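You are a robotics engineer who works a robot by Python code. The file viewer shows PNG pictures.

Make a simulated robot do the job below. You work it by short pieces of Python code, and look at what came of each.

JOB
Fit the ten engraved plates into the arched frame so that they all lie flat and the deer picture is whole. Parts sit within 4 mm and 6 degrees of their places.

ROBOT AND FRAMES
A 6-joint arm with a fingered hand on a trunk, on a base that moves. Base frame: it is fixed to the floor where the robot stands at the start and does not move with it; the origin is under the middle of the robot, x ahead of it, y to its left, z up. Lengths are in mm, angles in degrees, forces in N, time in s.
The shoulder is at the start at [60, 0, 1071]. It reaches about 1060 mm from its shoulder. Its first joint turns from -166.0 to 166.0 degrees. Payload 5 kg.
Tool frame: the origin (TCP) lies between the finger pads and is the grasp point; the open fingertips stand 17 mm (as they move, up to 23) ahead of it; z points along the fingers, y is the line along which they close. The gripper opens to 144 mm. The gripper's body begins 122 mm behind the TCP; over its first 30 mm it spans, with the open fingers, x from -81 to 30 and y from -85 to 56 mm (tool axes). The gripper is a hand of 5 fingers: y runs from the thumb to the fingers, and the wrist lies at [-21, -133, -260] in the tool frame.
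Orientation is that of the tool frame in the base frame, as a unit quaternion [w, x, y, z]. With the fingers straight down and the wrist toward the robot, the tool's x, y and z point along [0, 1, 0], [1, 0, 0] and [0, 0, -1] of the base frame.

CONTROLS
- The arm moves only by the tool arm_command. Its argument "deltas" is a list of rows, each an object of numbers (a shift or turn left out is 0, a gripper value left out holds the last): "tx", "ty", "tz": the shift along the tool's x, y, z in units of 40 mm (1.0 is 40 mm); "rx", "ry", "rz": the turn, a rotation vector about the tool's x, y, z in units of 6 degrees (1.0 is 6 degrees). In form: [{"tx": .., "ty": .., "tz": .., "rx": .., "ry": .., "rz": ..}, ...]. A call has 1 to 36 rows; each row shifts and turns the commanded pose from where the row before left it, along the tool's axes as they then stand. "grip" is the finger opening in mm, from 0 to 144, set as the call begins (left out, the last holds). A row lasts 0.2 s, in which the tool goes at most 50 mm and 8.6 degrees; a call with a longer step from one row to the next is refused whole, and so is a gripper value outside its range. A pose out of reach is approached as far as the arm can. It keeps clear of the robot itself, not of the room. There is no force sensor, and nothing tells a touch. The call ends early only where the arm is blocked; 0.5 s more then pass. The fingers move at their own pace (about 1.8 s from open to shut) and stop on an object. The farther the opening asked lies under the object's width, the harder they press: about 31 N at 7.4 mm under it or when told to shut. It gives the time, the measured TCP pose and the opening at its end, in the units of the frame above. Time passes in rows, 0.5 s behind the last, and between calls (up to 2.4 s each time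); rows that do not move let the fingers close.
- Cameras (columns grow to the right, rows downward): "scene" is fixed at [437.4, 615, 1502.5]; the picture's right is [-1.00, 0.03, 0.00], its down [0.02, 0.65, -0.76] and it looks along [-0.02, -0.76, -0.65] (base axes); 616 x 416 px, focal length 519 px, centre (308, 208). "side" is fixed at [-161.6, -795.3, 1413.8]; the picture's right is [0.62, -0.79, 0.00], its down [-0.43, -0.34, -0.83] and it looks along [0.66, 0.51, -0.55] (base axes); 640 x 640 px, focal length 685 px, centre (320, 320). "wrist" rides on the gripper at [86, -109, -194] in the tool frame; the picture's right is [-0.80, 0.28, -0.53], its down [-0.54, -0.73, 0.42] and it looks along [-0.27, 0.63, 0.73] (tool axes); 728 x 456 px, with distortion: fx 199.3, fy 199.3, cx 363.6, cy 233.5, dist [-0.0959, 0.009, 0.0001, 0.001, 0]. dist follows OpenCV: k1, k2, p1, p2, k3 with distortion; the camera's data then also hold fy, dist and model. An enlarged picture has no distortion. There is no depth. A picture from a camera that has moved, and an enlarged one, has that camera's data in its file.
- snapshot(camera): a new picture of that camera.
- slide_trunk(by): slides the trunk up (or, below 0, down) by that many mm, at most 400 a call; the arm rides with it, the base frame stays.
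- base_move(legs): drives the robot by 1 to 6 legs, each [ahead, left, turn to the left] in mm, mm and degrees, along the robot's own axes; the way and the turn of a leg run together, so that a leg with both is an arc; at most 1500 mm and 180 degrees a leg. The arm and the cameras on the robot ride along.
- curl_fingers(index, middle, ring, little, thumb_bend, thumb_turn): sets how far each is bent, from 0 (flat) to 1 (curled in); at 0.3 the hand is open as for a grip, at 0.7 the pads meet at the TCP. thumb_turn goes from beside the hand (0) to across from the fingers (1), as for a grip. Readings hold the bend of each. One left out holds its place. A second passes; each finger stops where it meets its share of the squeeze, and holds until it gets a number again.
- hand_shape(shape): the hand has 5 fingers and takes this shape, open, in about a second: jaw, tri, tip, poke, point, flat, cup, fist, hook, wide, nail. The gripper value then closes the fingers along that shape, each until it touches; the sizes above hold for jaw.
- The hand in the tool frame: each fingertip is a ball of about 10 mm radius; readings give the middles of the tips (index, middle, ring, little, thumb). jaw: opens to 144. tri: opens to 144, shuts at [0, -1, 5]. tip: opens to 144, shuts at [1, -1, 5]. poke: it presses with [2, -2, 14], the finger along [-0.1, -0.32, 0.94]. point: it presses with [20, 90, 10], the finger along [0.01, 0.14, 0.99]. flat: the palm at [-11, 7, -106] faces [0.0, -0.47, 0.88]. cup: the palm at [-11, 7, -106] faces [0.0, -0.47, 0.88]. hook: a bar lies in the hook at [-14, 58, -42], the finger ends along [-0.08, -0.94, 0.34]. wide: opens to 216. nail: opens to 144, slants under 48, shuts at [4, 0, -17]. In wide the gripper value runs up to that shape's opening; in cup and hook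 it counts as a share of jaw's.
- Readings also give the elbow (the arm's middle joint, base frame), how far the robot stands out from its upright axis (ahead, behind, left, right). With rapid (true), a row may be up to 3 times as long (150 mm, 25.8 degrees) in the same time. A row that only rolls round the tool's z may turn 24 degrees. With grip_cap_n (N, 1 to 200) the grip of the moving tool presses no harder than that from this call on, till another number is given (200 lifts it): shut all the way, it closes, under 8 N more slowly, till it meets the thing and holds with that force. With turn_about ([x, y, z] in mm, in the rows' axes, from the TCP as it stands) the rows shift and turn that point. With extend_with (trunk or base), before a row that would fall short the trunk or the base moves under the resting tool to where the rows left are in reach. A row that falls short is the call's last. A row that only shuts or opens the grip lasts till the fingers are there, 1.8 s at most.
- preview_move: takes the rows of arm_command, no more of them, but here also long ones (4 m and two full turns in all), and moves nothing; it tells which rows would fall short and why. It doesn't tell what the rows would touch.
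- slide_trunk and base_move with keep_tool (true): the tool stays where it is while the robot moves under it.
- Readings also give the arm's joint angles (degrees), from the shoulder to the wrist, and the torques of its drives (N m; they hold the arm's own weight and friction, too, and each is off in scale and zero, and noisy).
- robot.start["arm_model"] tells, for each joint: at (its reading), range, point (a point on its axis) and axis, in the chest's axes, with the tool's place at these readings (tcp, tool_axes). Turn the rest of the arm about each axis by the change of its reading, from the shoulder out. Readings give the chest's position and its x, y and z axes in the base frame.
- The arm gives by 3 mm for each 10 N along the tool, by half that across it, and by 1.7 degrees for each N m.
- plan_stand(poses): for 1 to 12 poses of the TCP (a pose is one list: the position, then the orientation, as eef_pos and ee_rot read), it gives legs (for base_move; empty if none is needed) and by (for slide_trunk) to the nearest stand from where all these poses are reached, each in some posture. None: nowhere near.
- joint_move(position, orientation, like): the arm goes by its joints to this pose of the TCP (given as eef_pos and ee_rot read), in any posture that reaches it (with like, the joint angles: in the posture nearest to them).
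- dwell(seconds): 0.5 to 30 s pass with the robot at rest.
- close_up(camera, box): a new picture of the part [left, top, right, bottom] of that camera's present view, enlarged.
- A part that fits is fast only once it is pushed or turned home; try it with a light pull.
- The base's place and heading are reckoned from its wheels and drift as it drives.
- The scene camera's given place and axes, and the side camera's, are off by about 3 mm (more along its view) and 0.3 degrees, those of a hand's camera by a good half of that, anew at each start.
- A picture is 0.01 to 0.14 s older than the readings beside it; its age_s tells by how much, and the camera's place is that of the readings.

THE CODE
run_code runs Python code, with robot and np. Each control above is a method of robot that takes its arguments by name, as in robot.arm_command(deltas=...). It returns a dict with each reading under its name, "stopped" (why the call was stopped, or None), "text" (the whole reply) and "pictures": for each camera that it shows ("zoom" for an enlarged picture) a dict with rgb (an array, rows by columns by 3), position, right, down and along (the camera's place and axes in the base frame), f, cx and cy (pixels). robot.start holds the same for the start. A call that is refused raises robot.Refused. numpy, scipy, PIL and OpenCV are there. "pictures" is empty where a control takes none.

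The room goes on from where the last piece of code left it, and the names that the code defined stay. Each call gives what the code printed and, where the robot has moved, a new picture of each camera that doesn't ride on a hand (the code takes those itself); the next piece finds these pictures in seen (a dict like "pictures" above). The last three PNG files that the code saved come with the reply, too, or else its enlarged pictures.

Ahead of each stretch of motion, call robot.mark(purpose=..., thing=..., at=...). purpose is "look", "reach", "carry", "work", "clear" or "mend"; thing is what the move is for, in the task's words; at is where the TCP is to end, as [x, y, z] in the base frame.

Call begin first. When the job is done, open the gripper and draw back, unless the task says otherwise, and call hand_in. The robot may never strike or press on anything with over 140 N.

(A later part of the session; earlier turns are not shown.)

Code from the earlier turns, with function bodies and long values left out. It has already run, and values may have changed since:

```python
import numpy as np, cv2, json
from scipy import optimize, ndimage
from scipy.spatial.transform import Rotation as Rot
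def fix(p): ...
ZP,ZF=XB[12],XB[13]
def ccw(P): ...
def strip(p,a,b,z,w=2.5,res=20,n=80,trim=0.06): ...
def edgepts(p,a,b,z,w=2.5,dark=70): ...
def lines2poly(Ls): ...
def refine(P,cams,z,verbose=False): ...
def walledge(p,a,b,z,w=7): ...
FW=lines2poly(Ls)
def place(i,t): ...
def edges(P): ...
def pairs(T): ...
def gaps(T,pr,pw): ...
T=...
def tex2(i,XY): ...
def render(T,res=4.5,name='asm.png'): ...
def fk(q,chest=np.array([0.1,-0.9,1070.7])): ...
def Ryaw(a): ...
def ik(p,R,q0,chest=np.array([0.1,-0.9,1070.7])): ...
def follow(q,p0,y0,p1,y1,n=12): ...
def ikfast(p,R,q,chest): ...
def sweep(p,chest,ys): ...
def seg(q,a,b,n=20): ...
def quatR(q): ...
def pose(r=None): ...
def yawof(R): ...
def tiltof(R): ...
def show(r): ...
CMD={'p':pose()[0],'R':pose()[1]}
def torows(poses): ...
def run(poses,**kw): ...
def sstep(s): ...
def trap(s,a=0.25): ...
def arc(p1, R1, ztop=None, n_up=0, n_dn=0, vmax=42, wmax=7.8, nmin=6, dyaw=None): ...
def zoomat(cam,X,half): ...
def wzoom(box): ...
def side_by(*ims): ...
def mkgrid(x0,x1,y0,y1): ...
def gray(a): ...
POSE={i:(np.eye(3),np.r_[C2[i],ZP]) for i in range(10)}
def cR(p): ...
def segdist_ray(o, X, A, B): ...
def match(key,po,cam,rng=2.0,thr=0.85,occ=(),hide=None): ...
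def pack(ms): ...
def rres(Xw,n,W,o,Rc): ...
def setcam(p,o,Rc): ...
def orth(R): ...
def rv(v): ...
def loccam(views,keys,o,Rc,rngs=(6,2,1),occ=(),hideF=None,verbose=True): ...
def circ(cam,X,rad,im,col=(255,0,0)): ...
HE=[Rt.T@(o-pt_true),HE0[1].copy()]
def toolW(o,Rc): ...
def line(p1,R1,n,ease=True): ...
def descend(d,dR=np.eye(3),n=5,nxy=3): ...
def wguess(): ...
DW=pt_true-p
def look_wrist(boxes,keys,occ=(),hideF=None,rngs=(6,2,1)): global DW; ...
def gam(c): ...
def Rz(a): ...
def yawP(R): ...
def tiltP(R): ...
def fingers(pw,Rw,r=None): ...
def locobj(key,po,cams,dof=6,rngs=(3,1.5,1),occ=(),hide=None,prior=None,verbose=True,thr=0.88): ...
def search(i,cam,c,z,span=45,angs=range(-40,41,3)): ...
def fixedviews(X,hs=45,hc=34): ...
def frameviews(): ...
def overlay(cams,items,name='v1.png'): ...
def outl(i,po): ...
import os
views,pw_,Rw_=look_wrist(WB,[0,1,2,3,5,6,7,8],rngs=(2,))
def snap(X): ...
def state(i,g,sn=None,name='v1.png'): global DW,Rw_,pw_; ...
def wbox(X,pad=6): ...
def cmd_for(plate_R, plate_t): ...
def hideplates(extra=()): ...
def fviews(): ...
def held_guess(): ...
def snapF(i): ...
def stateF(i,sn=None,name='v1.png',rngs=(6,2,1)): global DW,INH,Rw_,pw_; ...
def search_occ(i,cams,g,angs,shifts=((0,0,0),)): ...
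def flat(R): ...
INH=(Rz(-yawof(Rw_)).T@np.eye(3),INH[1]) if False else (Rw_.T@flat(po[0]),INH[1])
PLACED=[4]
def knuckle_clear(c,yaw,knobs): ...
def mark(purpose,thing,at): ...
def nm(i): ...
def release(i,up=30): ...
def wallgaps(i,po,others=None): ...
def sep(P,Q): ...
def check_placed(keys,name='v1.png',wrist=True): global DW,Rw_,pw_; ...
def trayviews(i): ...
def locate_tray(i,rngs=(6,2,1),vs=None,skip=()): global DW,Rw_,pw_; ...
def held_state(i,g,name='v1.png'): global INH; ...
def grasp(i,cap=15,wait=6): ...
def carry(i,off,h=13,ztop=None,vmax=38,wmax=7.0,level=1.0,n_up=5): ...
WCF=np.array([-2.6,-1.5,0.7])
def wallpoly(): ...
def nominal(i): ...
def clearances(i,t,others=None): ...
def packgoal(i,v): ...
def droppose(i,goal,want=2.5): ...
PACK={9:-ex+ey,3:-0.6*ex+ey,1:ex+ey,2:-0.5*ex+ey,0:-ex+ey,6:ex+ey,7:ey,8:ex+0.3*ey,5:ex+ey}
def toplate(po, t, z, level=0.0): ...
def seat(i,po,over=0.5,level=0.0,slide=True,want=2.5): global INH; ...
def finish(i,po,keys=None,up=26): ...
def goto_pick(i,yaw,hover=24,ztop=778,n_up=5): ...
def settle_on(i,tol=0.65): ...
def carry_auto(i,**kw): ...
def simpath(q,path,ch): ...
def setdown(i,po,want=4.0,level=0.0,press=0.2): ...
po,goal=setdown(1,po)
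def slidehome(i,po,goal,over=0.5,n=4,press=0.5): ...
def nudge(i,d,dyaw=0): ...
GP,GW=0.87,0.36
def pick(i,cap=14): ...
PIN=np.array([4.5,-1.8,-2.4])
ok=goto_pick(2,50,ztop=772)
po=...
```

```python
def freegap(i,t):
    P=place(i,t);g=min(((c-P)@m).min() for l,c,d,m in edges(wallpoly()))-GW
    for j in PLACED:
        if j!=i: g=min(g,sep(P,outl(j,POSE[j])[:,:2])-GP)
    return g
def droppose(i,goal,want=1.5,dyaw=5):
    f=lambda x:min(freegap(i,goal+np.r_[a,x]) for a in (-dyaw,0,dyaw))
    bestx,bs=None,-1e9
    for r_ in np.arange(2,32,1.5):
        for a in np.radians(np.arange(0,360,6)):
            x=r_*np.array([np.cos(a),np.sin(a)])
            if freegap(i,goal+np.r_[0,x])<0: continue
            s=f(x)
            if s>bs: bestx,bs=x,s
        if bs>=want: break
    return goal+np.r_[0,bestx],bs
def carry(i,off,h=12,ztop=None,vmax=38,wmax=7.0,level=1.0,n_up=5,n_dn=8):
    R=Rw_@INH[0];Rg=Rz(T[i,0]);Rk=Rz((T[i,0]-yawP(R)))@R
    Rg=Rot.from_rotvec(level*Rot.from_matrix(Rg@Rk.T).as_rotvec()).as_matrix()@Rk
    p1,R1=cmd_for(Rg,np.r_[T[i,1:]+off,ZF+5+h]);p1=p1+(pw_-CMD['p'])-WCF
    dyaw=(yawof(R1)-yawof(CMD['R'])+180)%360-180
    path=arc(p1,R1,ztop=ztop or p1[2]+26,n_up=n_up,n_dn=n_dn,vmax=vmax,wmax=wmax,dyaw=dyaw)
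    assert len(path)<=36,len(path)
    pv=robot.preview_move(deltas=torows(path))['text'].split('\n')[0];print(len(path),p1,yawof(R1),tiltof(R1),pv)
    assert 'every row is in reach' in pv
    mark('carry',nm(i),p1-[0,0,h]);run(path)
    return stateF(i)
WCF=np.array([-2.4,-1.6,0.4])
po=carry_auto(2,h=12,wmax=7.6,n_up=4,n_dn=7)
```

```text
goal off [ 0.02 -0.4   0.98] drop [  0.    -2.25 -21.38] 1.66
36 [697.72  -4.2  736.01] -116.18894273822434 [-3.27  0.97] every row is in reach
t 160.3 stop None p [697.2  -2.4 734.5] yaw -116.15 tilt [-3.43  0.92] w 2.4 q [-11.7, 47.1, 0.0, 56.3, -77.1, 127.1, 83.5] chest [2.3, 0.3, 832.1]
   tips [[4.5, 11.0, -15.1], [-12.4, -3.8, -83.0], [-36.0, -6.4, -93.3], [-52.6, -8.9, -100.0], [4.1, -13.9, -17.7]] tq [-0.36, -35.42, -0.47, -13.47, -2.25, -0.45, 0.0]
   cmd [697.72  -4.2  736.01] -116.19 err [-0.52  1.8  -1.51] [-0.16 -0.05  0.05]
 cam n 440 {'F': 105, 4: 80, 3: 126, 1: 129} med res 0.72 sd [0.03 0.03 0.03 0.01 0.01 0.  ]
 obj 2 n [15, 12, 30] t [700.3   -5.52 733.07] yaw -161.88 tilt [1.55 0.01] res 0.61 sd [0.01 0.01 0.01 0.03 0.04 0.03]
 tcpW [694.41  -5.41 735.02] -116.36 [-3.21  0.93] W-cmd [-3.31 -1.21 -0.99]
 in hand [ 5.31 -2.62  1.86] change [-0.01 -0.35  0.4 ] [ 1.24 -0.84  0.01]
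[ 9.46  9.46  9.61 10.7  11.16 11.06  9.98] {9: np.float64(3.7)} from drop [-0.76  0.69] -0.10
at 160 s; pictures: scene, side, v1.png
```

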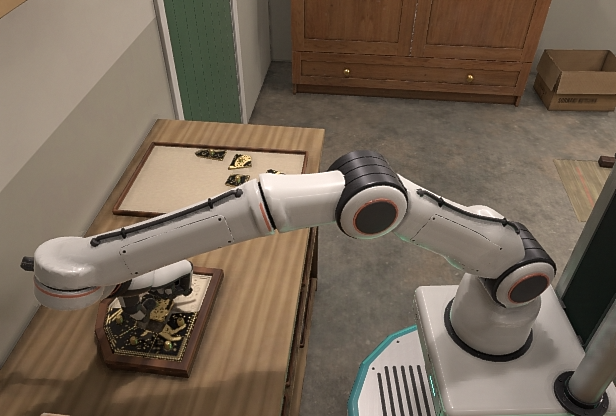

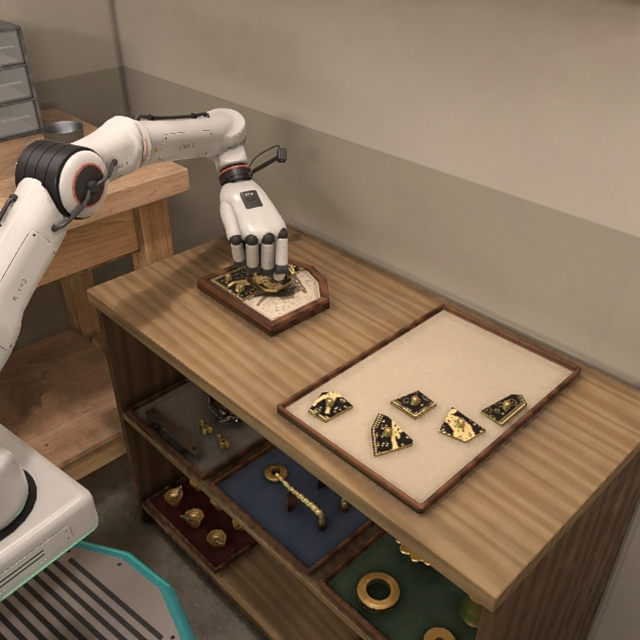

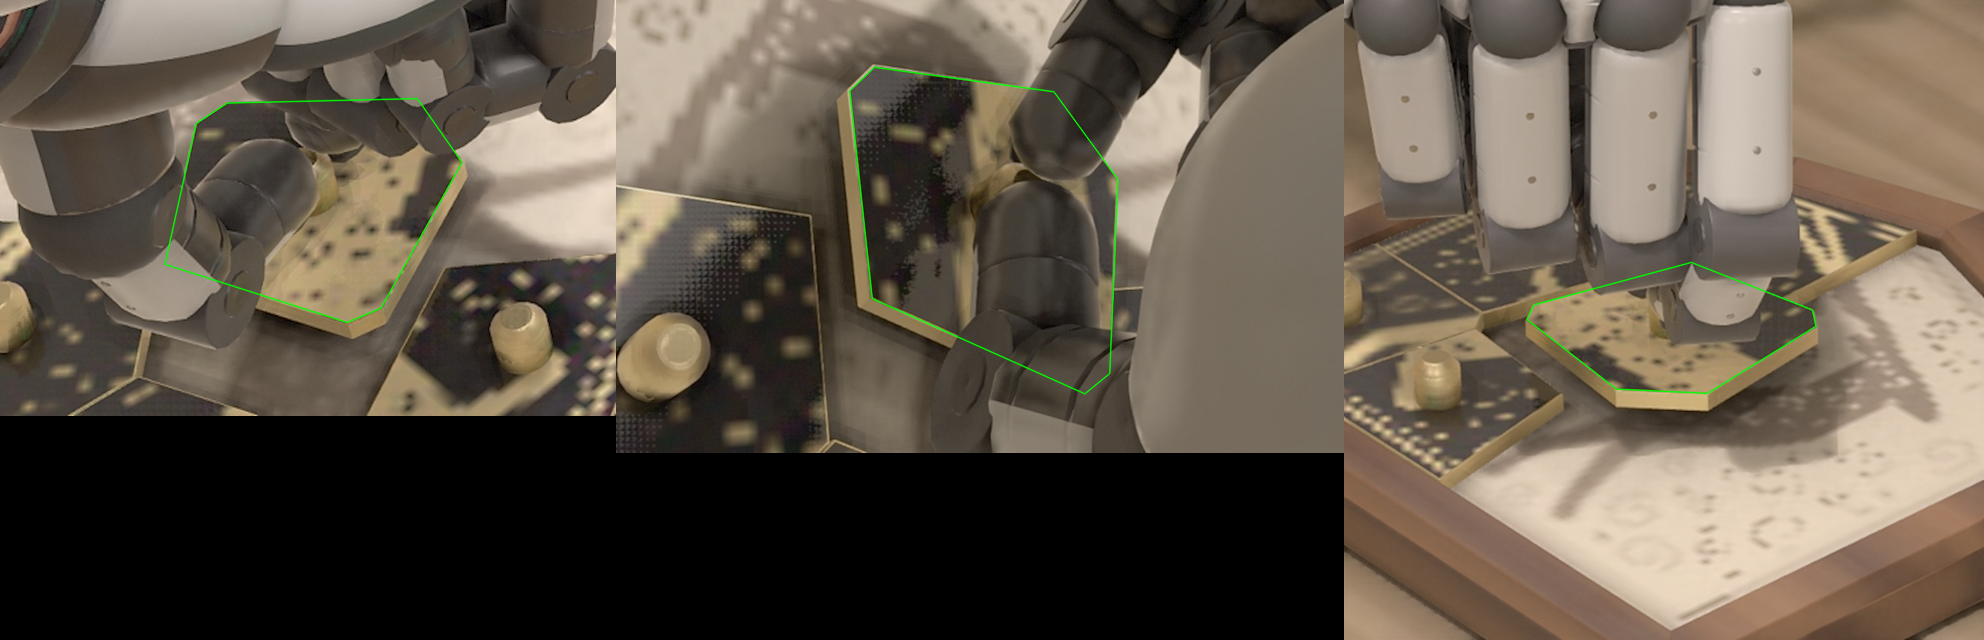

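```python
def seat(i,po,over=0.5,level=0.0,press=0.5,dyaw=5,want=1.5):
    goal=packgoal(i,PACK[i]);drop,cl=droppose(i,goal,want,dyaw);print(' goal off',goal-nominal(i),'drop off',drop-goal,'clear %.2f'%cl)
    u=goal[1:]-drop[1:];L=np.linalg.norm(u);u=u/max(L,1e-6)
    pd,Rd=toplate(po,drop,ZF+5-press,level);pg,Rg=toplate(po,goal+np.r_[0,over*u],ZF+5-press,level)
    path=descend(pd-CMD['p'],Rd@CMD['R'].T,n=5,nxy=2);n=3+int(L/7)
    path+=[(pd+(pg-pd)*float(np.sin(np.pi/2*sstep(k/n)**0.85)),Rg) for k in range(1,n+1)]
    mark('carry',nm(i),path[-1][0]);run(path)
    q=stateF(i,rngs=(3,1))
    if q is not None: print(' off goal',q[1][:2]-goal[1:],'%.2f'%((yawP(q[0])-goal[0]+180)%360-180),'z',outl(i,q)[:,2]-5-ZF,wallgaps(i,q))
    return q,goal
po,goal=seat(2,po,over=0.6,press=0.7)
```

```text
goal off [ 0.02 -0.4   0.98] drop off [  0.    -2.25 -21.38] clear 1.66
t 163.0 stop None p [701.4  17.4 724. ] yaw -116.15 tilt [-3.46  0.8 ] w 2.9 q [-13.4, 49.3, 0.0, 54.1, -77.4, 128.6, 84.0] chest [2.3, 0.2, 832.1]
   tips [[4.5, 11.0, -15.1], [-12.4, -3.8, -83.0], [-36.0, -6.4, -93.3], [-52.2, -7.0, -100.0], [4.1, -13.9, -17.7]] tq [-1.79, -34.28, -0.75, -13.98, -1.22, -0.07, -0.07]
   cmd [700.79  17.08 725.1 ] -116.09 err [ 0.61  0.32 -1.1 ] [-0.19 -0.16 -0.05]
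 cam n 402 {'F': 162, 4: 42, 9: 6, 3: 79, 1: 113} med res 0.71 sd [0.03 0.02 0.02 0.01 0.01 0.  ]
 obj 2 n [14, 14, 32] t [703.93  15.26 722.87] yaw -161.77 tilt [-0.03  0.05] res 0.54 sd [0.01 0.01 0.01 0.03 0.03 0.02]
 tcpW [697.6   16.16 724.78] -116.38 [-3.29  0.91] W-cmd [-3.19 -0.92 -0.32]
 in hand [ 6.05 -2.12  1.86] change [ 0.74  0.5  -0.01] [-1.37  0.62 -0.11]
 off goal [0.62 0.09] 0.01 z [ 0.04  0.   -0.01 -0.02  0.01  0.02  0.05] {4: np.float64(1.16), 9: np.float64(1.97), 3: np.float64(0.56), 1: np.float64(1.01)}
at 163 s; pictures: scene, side, v1.png
```

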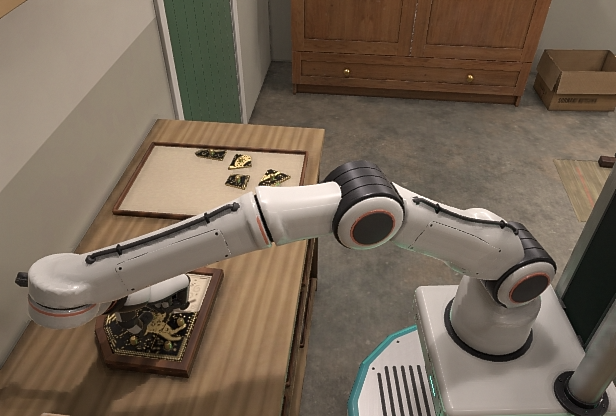

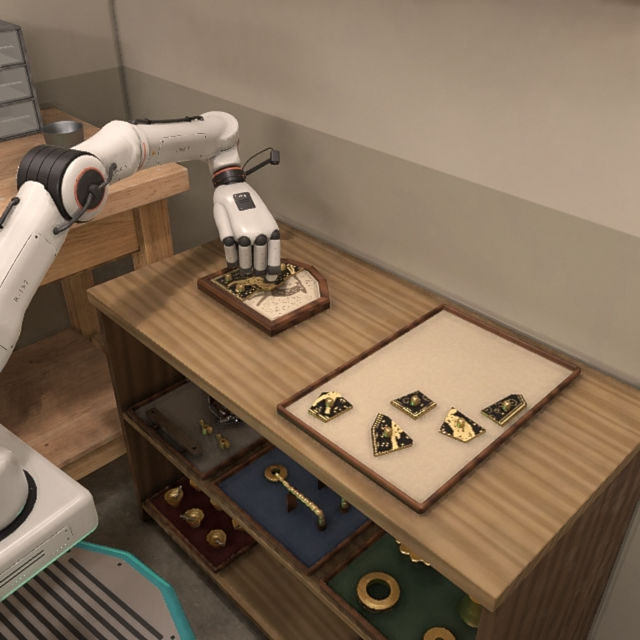

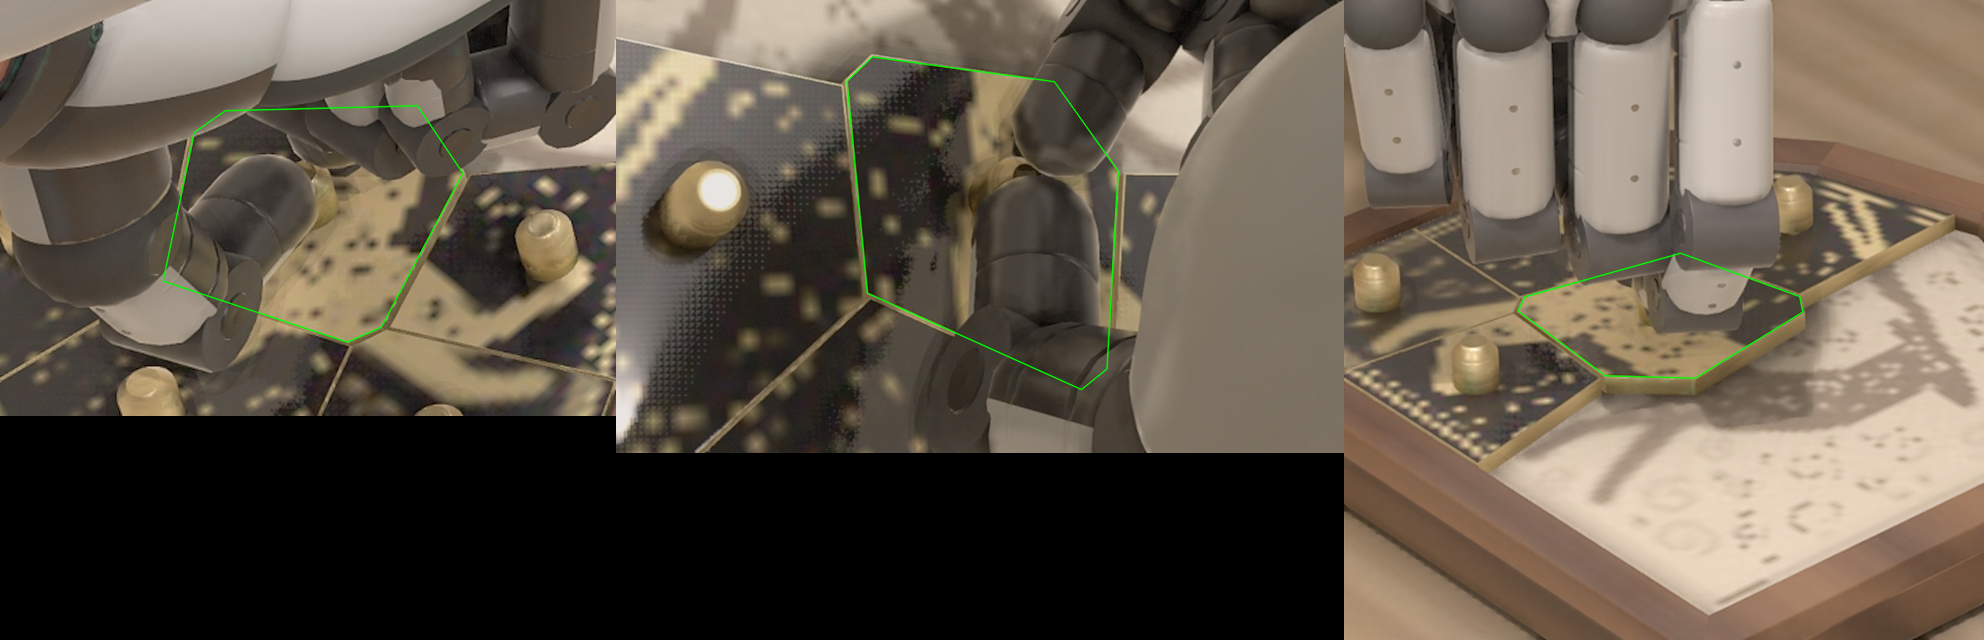

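```python
finish(2,po)
os.replace('v1.png','v3.png')
ok=goto_pick(0,-25,ztop=775)
if ok and np.linalg.norm((Rw_.T@(POSE[0][1]-pw_))[:2]-PIN[:2])<5: po=pick(0)
```

```text
t 165.4 stop None p [700.1  16.6 749.3] yaw -116.15 tilt [-3.46  0.8 ] w 22.7 q [-13.3, 48.5, 0.0, 51.9, -80.5, 132.7, 79.6] chest [2.2, 0.4, 832.1]
   tips [[4.0, 21.7, -15.9], [-12.1, -6.2, -66.8], [-34.7, -9.6, -78.8], [-52.1, -12.3, -87.6], [3.1, -22.9, -17.4]] tq [0.06, -34.22, -0.04, -13.35, -2.15, -0.25, -0.12]
   cmd [700.79  17.08 751.1 ] -116.09 err [-0.69 -0.48 -1.8 ] [-0.19 -0.16 -0.05]
 obj F n [136, 25] t [  0.01   0.12 717.86] yaw -0.01 tilt [-0.  0.] res 0.32 sd [0.01 0.01 0.  ]
 obj 4 n [54, 57] t [664.24  79.13 722.88] yaw -119.52 tilt [0.04 0.  ] res 0.53 sd [0.01 0.01 0.01 0.02 0.01 0.02]
    off nominal [-0.42  0.86] 0.04 corner z [-0.    0.    0.03  0.04  0.01]
 obj 9 n [41, 47] t [649.54  29.92 722.88] yaw 56.31 tilt [0.01 0.01] res 0.40 sd [0.01 0.01 0.01 0.02 0.02 0.02]
    off nominal [-0.42  1.1 ] 0.09 corner z [0.02 0.02 0.01 0.01]
 obj 3 n [36, 63] t [725.91  68.02 722.88] yaw 133.72 tilt [0.02 0.06] res 0.46 sd [0.01 0.01 0.01 0.02 0.02 0.02]
    off nominal [-0.81  0.93] -0.00 corner z [ 0.05  0.   -0.03 -0.    0.06]
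 obj 1 n [35, 26] t [762.8   21.08 722.9 ] yaw 107.98 tilt [-0.    0.02] res 0.26 sd [0.01 0.01 0.01 0.03 0.02 0.02]
    off nominal [-0.06  1.88] 0.29 corner z [0.05 0.05 0.03 0.04 0.04]
 obj 2 n [53, 38] t [703.79  15.25 722.88] yaw -161.82 tilt [-0.02 -0.  ] res 0.79 sd [0.01 0.01 0.01 0.02 0.03 0.03]
    off nominal [0.07 1.07] -0.02 corner z [0.03 0.03 0.03 0.02 0.01 0.01 0.02]
    gaps 4 {'w5': array([0.36, 0.38]), 'w6': array([0.54, 0.58]), 9: np.float64(1.0), 3: np.float64(0.82), 2: np.float64(1.08)}
    gaps 9 {'w6': array([0.53, 0.57]), 4: np.float64(1.0), 2: np.float64(1.77)}
    gaps 3 {'w4': array([1.38, 1.4 ]), 'w5': array([0.32, 0.33]), 4: np.float64(0.82), 1: np.float64(0.85), 2: np.float64(0.74)}
    gaps 1 {'w3': array([0.77, 1.07]), 'w4': array([0.33, 0.48]), 3: np.float64(0.85), 2: np.float64(1.14)}
    gaps 2 {4: np.float64(1.08), 9: np.float64(1.77), 3: np.float64(0.74), 1: np.float64(1.14)}
23 every row is in reach
t 171.1 stop None p [ 497.8 -308.1  730.5] yaw -25.16 tilt [-0.32  0.07] w 22.7 q [41.4, 0.8, 0.0, 122.8, 19.3, 25.8, -43.8] chest [-0.2, 0.3, 832.2]
   tips [[4.0, 21.7, -15.9], [-12.1, -6.2, -66.8], [-34.7, -9.6, -78.8], [-52.1, -12.3, -87.6], [3.1, -22.9, -17.4]] tq [-0.58, -18.44, -0.21, -15.41, 0.55, -1.32, 0.03]
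   cmd [ 495.64 -309.63  732.89] -25.00 err [ 2.16  1.53 -2.39] [-0.32  0.07 -0.16]
 obj 0 n [48, 49] t [ 493.32 -304.79  711.89] yaw -0.00 tilt [-0.  0.] res 0.65 sd [0.01 0.01 0.02]
  moved by [0.01 0.01 0.  ]
 cam n 386 {0: 36, 'F': 155, 4: 5, 9: 32, 3: 42, 1: 62, 2: 54} med res 0.68 sd [0.02 0.02 0.02 0.   0.   0.  ]
 tcpW [ 494.04 -309.27  731.13] -25.37 [-0.25  0.15] W-cmd [-1.6   0.36 -1.76]
  foot in tool [ 3.84 -2.56 19.22]
t 172.5 stop None p [ 493.9 -307.6  711.2] yaw -25.16 tilt [-0.32  0.07] w 22.7 q [41.5, 2.4, 0.0, 124.2, 23.8, 22.8, -47.1] chest [-0.2, 0.3, 832.2]
   tips [[4.0, 21.7, -15.9], [-12.1, -6.2, -66.8], [-34.7, -9.6, -78.8], [-52.1, -12.3, -87.6], [3.1, -22.9, -17.4]] tq [-0.53, -19.69, -0.42, -14.45, 0.66, -1.28, -0.02]
   cmd [ 494.61 -310.    711.28] -25.00 err [-0.71  2.4  -0.08] [-0.32  0.07 -0.16]
 cam n 22 {0: 22} med res 0.65 sd [1.41 0.91 1.08 0.31 0.27 0.18]
 tcpW [ 492.38 -308.51  712.07] -25.04 [0.07 0.14] W-cmd [-2.24  1.49  0.79]
  foot in tool [ 3.77 -0.72  0.18]
t 173.1 stop None p [ 496.3 -310.4  708.3] yaw -25.16 tilt [-0.32  0.07] w 22.7 q [41.6, 2.7, 0.0, 124.1, 24.2, 22.7, -47.5] chest [-0.2, 0.3, 832.2]
   tips [[4.0, 21.7, -15.9], [-12.1, -6.2, -66.8], [-34.7, -9.6, -78.8], [-52.1, -12.3, -87.6], [3.1, -22.9, -17.4]] tq [-0.19, -18.96, -0.07, -14.58, 0.75, -1.18, -0.13]
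   cmd [ 494.95 -310.8   709.47] -25.00 err [ 1.35  0.4  -1.17] [-0.32  0.07 -0.16]
 cam n 22 {0: 22} med res 0.55 sd [0.77 0.49 0.69 0.18 0.19 0.08]
 tcpW [ 492.99 -309.83  710.02] -25.25 [-0.09  0.31] W-cmd [-1.96  0.97  0.55]
  foot in tool [ 4.69 -1.86 -1.88]
t 175.3 stop None p [ 496.2 -309.3  710.8] yaw -25.16 tilt [-0.35 -0.09] w 5.2 q [41.6, 2.6, 0.0, 124.1, 24.2, 22.8, -47.5] chest [-0.3, 0.3, 832.3]
   tips [[4.8, 10.1, -16.5], [-12.3, -3.8, -73.3], [-35.7, -8.8, -83.9], [-51.9, -11.2, -91.5], [3.0, -16.7, -18.4]] tq [-0.74, -18.0, -0.81, -13.48, 0.64, -0.91, -0.1]
   cmd [ 494.95 -310.8   709.47] -25.00 err [1.25 1.5  1.33] [-0.35 -0.09 -0.16]
 cam n 4 {'F': 2, 3: 1, 1: 1} med res 0.08 sd [1.34 1.58 1.13 0.17 0.12 0.24]
 tcpW [ 510.99 -302.58  694.92] -24.51 [ 0.2  -1.81] W-cmd [ 16.04   8.22 -14.55]
 obj 0 n [18, 0, 20] t [ 492.89 -304.54  711.83] yaw 0.13 tilt [-0.01 -0.06] res 0.81 sd [0.03 0.03 0.02 0.14 0.06 0.08]
  in hand [ -9.   -15.19 -17.48] yaw rel 24.63
t 177.2 stop None p [ 496.4 -310.1  735.4] yaw -25.16 tilt [-0.41  0.01] w 2.3 q [41.6, 0.5, 0.0, 122.3, 18.6, 26.6, -43.6] chest [-0.2, 0.3, 832.2]
   tips [[4.7, 11.6, -15.0], [-11.7, -3.1, -82.4], [-35.8, -5.5, -91.5], [-51.9, -8.3, -100.0], [3.4, -14.4, -16.5]] tq [0.08, -19.57, -0.32, -15.71, 0.8, -1.32, -0.01]
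   cmd [ 494.95 -310.8   736.47] -25.00 err [ 1.45  0.7  -1.07] [-0.41  0.01 -0.16]
 cam n 357 {'F': 155, 4: 5, 9: 34, 3: 47, 1: 62, 2: 54} med res 0.47 sd [0.02 0.02 0.03 0.   0.   0.  ]
 tcpW [ 493.65 -311.    735.7 ] -25.39 [-0.32  0.12] W-cmd [-1.3  -0.2  -0.77]
 obj 0 n [21, 16, 26] t [ 494.05 -305.11  734.66] yaw -4.09 tilt [-0.07  1.39] res 0.76 sd [0.02 0.02 0.01 0.07 0.04 0.04]
  in hand [ 5.5  -2.16  1.01] yaw rel 21.30
at 177 s; pictures: scene, side, v3.png, v1.png, v2.png
```

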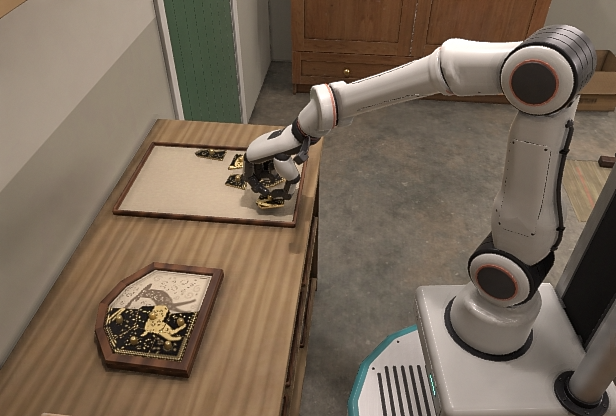

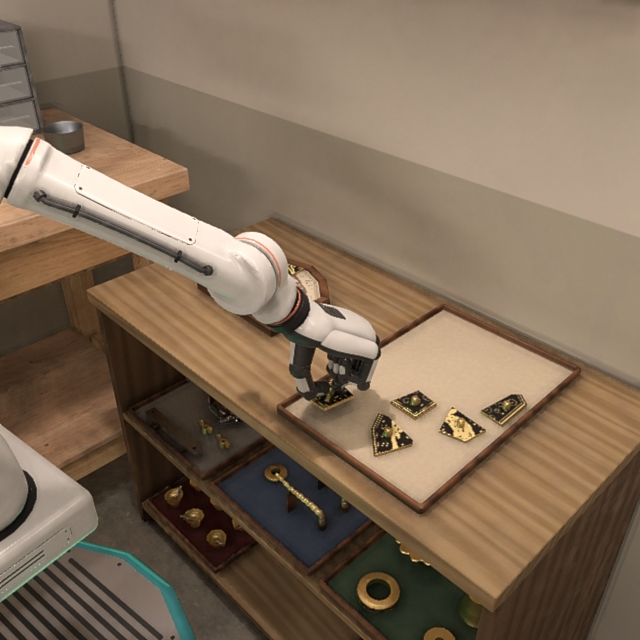

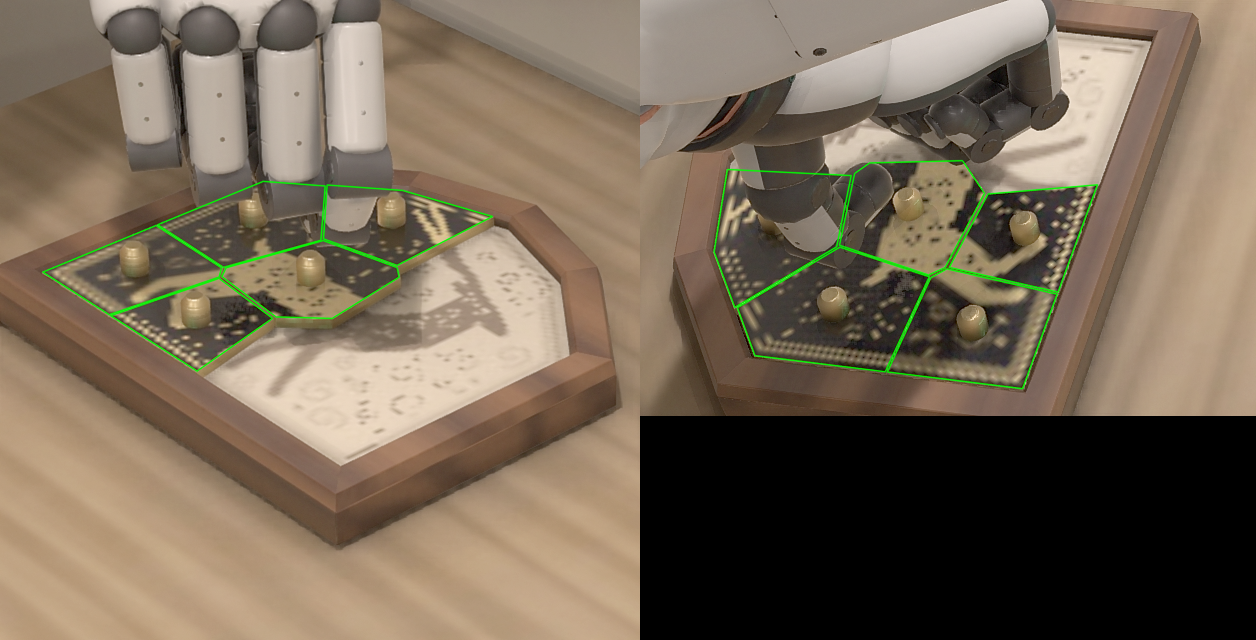

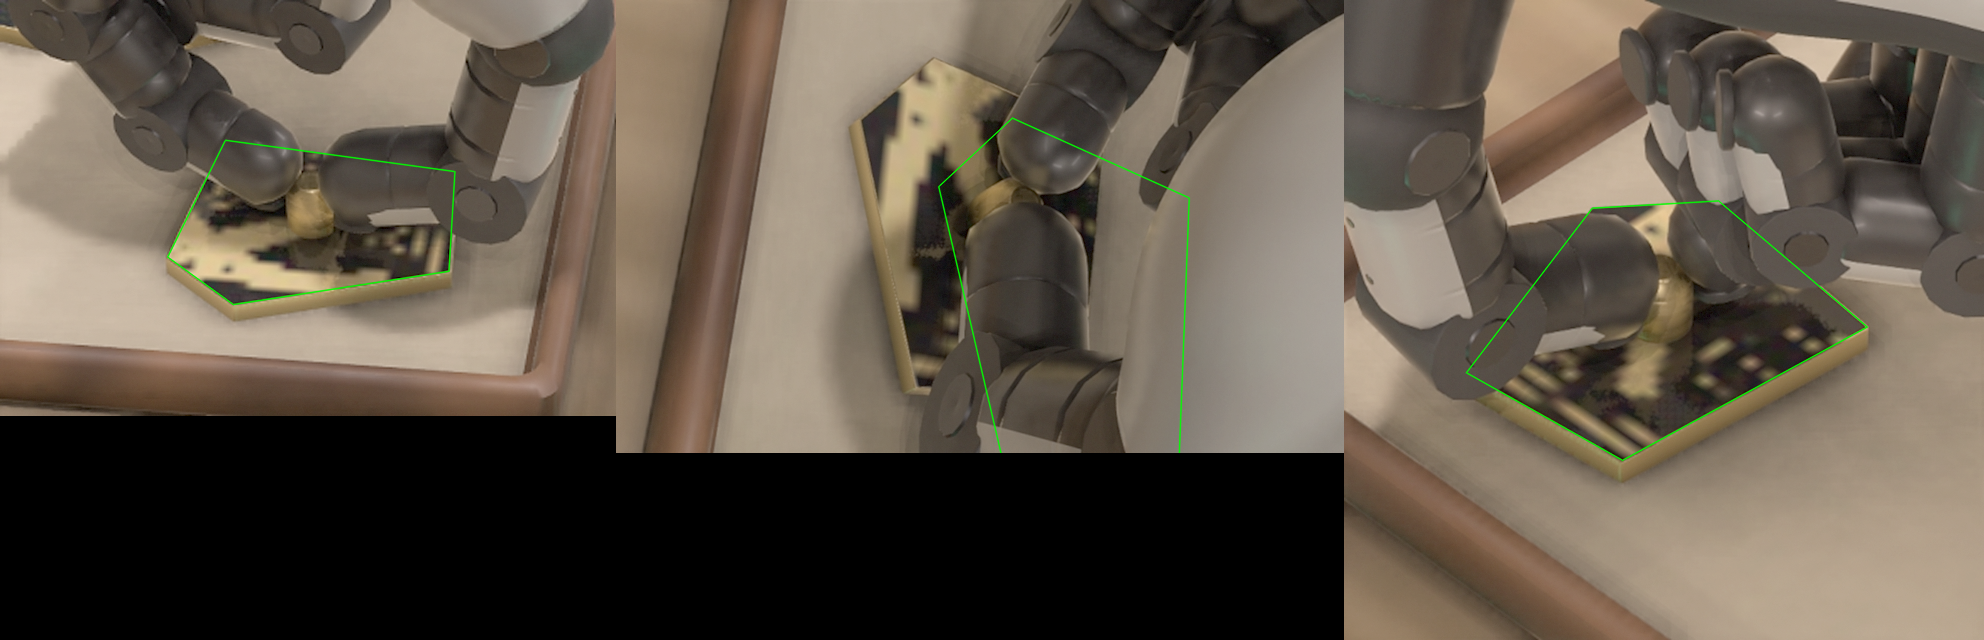

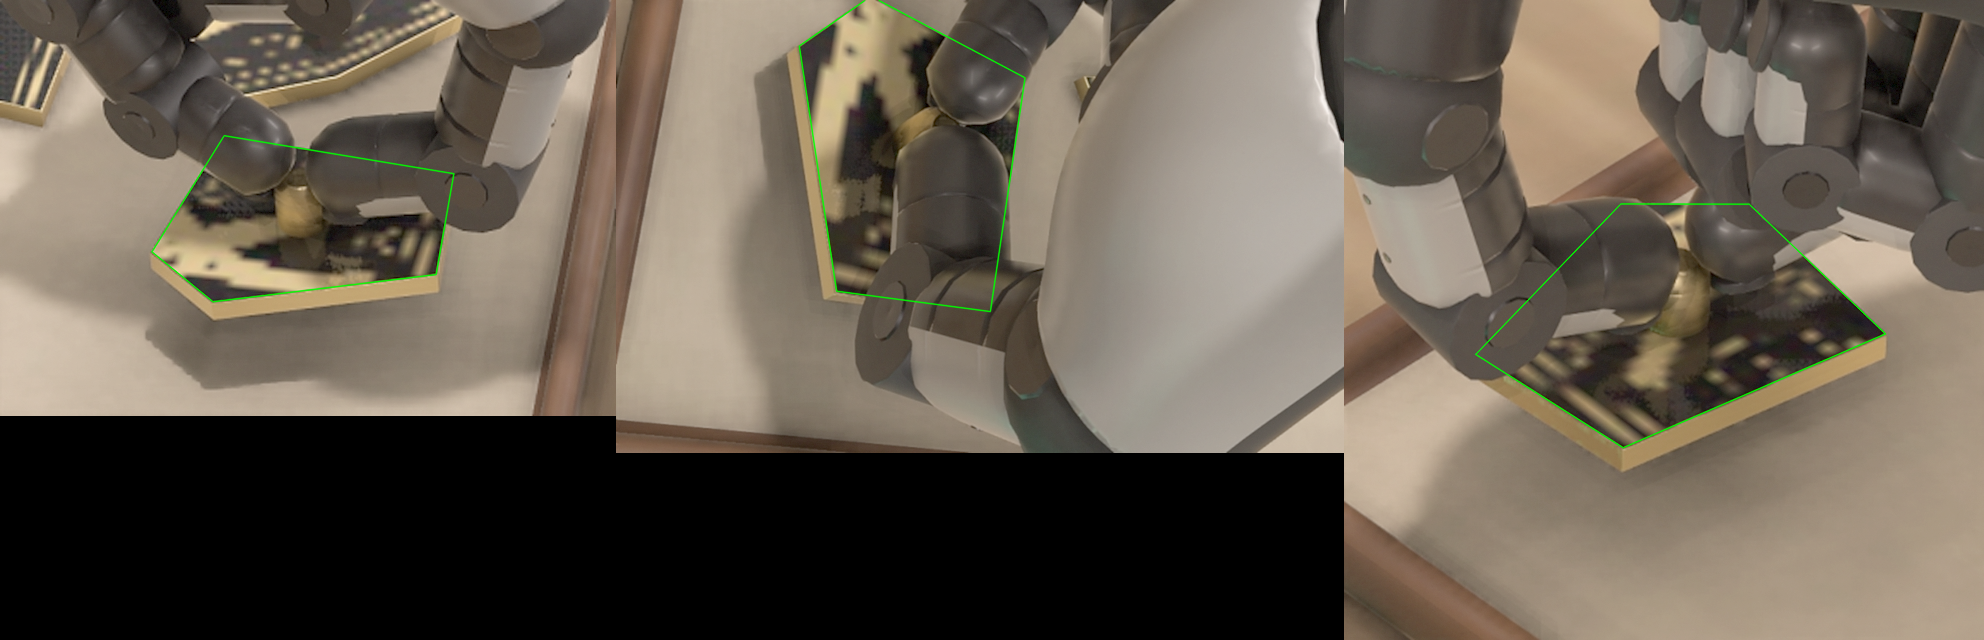

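```python
def wguess():
    p,R=pose();R=rv([0.04,0.06,-0.2])@R;return p+DW+R@HE[0],HE[1]@R.T
def loccam(views,keys,o,Rc,rngs=(6,2,1),occ=(),hideF=None,verbose=True):
    og,Rg=o.copy(),Rc.copy();tg=toolW(og,Rg)[0]
    for rng in rngs:
        ms=[]
        for v in views:
            setcam(v,o,Rc)
            for k in keys: ms+=match(k,POSE[k],v,rng,thr=0.8 if rng>2 else 0.88,occ=occ,hide=hideF if k=='F' else None)
        if len(ms)<8:
            print(' cam: too few matches, using readings');o,Rc=og,Rg;break
        c,n,W=pack(ms);Xw=np.array([POSE[m['key']][0]@m['c']+POSE[m['key']][1] for m in ms])
        def f(x,s=1):
            o1,R1=o+x[:3],Rc@rv(x[3:]).T
            return np.r_[rres(Xw,n,W,o1,R1)/s,np.repeat(np.degrees(Rot.from_matrix(R1.T@Rg).as_rotvec())/0.12,4),np.repeat((toolW(o1,R1)[0]-tg)/2.0,2)]
        x=optimize.least_squares(lambda x:f(x,8),np.zeros(6),loss='soft_l1').x
        r=optimize.least_squares(f,x,loss='cauchy',f_scale=1.5);o,Rc=o+r.x[:3],Rc@rv(r.x[3:]).T
    else:
        if verbose: print(' cam n',len(ms),{k:sum(m['key']==k for m in ms) for k in keys if any(m['key']==k for m in ms)},'res %.2f'%np.median(abs(r.fun)),'sd',np.sqrt(np.diag(np.linalg.inv(r.jac.T@r.jac)))[:3])
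    for v in views: setcam(v,o,Rc)
    return o,Rc,ms
def trayviews(i):
    ks=[k for k in range(10) if k not in PLACED];vs=[];o,Rc=wguess()
    for k in ks:
        Y=Rc@(POSE[k][1]-o)
        if Y[2]>60 and abs(Y[0]/Y[2])<1.9 and abs(Y[1]/Y[2])<1.3: vs.append((k,wzoom(wbox(outl(k,POSE[k]),5))))
    Wp=np.c_[FW,np.full(7,ZF)];Y=Rc@(Wp.mean(0)-o)
    if Y[2]>60 and abs(Y[0]/Y[2])<2.1 and abs(Y[1]/Y[2])<1.5: vs.append(('F',wzoom(wbox(Wp,3))))
    return vs
WCF=np.array([-2.2,-1.2,-0.3])
po=carry_auto(0,h=12)
```

```text
goal off [ 0.02 -0.55  1.41] drop [ 0.    2.01 -6.18] 1.56
20 [653.11 -30.62 736.19] -28.243308724877163 [-0.01 -1.39] every row is in reach
t 182.3 stop None p [655.3 -29.1 737.4] yaw -28.26 tilt [ 0.17 -1.63] w 1.8 q [-1.7, 8.3, 0.0, 113.5, -46.8, 33.6, 50.8] chest [1.4, 0.4, 832.7]
   tips [[4.7, 11.6, -15.0], [-11.7, -3.1, -82.4], [-35.2, -6.2, -91.7], [-51.9, -8.3, -100.0], [3.4, -14.4, -16.5]] tq [0.29, -22.73, -0.53, -15.82, -0.95, -1.4, -0.07]
   cmd [653.11 -30.62 736.19] -28.24 err [2.19 1.52 1.21] [ 0.18 -0.24 -0.01]
 cam n 746 {'F': 106, 4: 88, 9: 96, 3: 166, 1: 150, 2: 140} res 0.74 sd [0.03 0.02 0.02]
 obj 0 n [21, 19, 25] t [652.54 -25.59 735.79] yaw -7.30 tilt [ 0.12 -0.06] res 0.93 sd [0.02 0.02 0.02 0.09 0.05 0.06]
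 tcpW [651.97 -31.42 737.31] -28.44 [ 0.12 -1.38] W-cmd [-1.14 -0.81  1.13]
 in hand [ 5.39 -2.3   1.55] change [-0.11 -0.14  0.54] [-0.1  -0.31  0.18]
[13.   12.94 12.87 12.88 12.98] {2: np.float64(2.46)} from drop [0.88 0.37] 0.02
at 182 s; pictures: scene, side, v1.png
```

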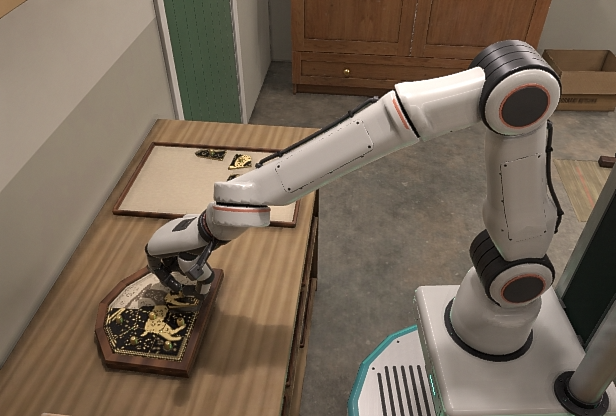

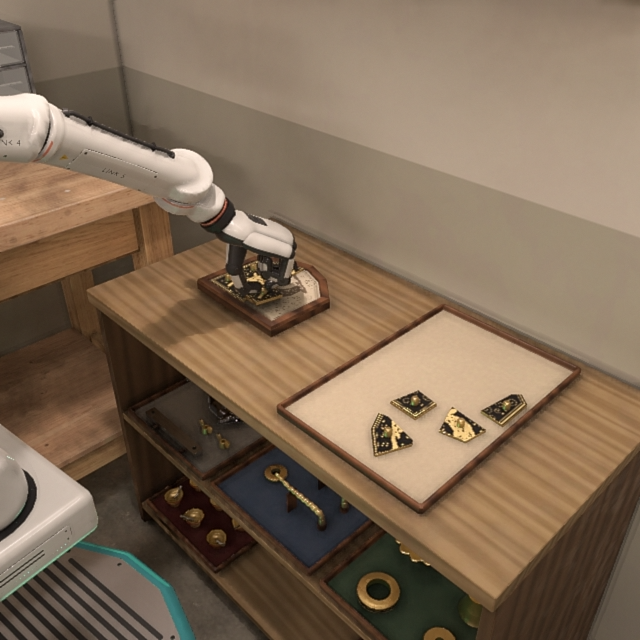

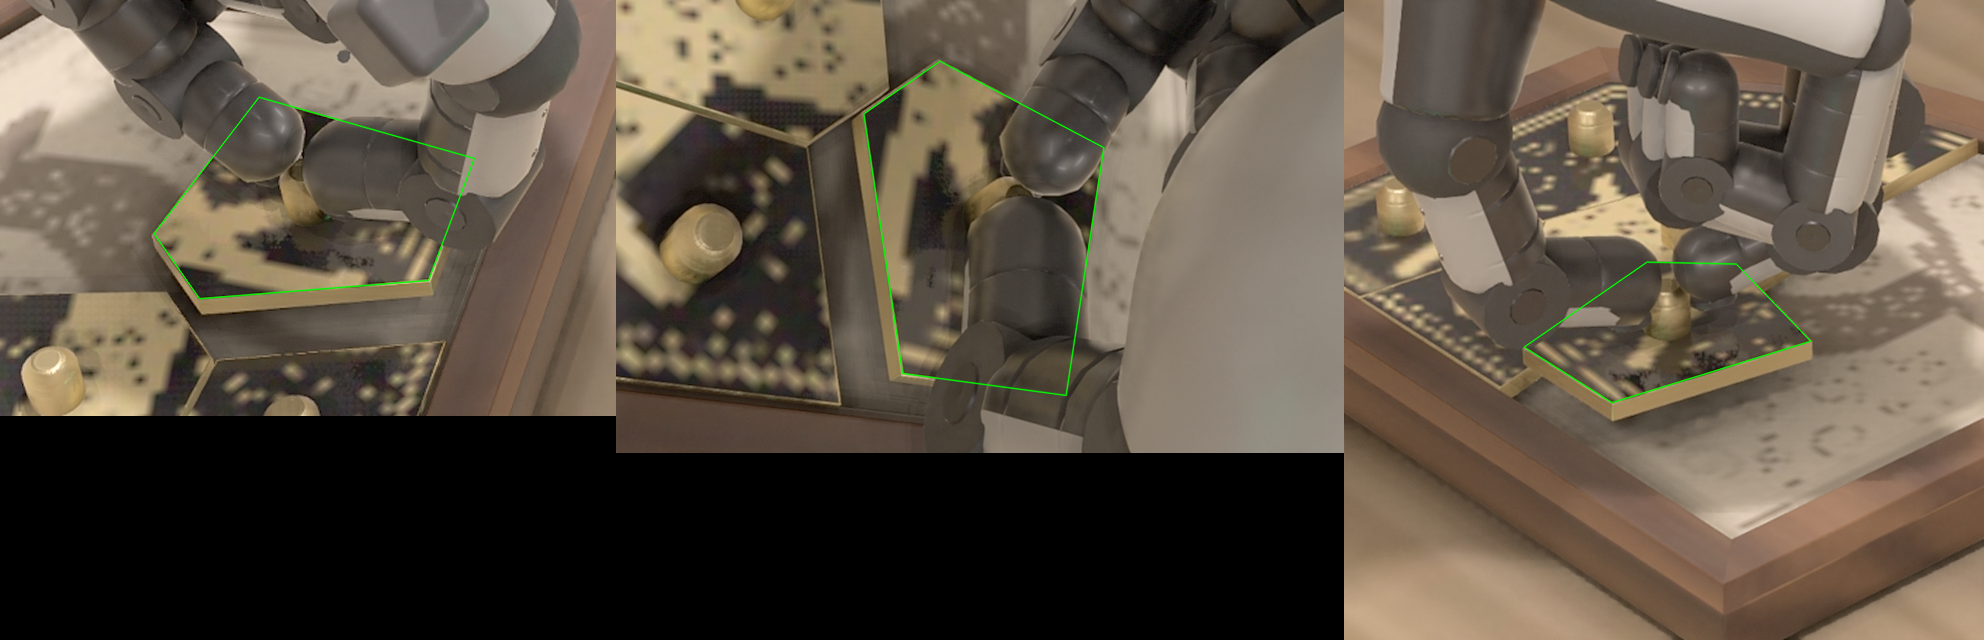

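```python
po,goal=seat(0,po,over=0.7,press=0.2)
```

```text
goal off [ 0.02 -0.55  1.41] drop off [ 0.    2.01 -6.18] clear 1.56
t 184.1 stop None p [652.  -23.5 723.8] yaw -28.26 tilt [ 0.08 -1.69] w 1.8 q [-2.5, 8.8, 0.0, 114.9, -49.3, 32.3, 54.9] chest [1.4, 0.3, 832.8]
   tips [[4.7, 11.6, -15.0], [-11.7, -3.1, -82.4], [-35.2, -6.2, -91.7], [-51.9, -8.3, -100.0], [3.8, -14.0, -17.4]] tq [-2.28, -20.75, -0.69, -13.28, -0.46, -0.7, -0.12]
   cmd [650.   -24.14 723.06] -28.26 err [2.   0.64 0.74] [ 0.09 -0.3   0.01]
 cam n 741 {'F': 100, 4: 88, 9: 94, 3: 164, 1: 152, 2: 143} res 0.59 sd [0.02 0.02 0.02]
 obj 0 n [20, 19, 24] t [649.81 -20.32 722.78] yaw -7.29 tilt [-0.08  0.03] res 0.93 sd [0.02 0.02 0.02 0.09 0.05 0.06]
 tcpW [648.98 -25.85 724.28] -28.45 [ 0.13 -1.47] W-cmd [-1.02 -1.71  1.22]
 in hand [ 5.23 -1.94  1.53] change [-0.15  0.36 -0.01] [ 0.06 -0.26 -0.04]
 off goal [ 0.15 -0.54] 0.03 z [-0.13 -0.1  -0.05 -0.05 -0.11] {'w6': array([0.59, 0.63]), 9: np.float64(1.44), 2: np.float64(1.63)}
at 184 s; pictures: scene, side, v1.png
```

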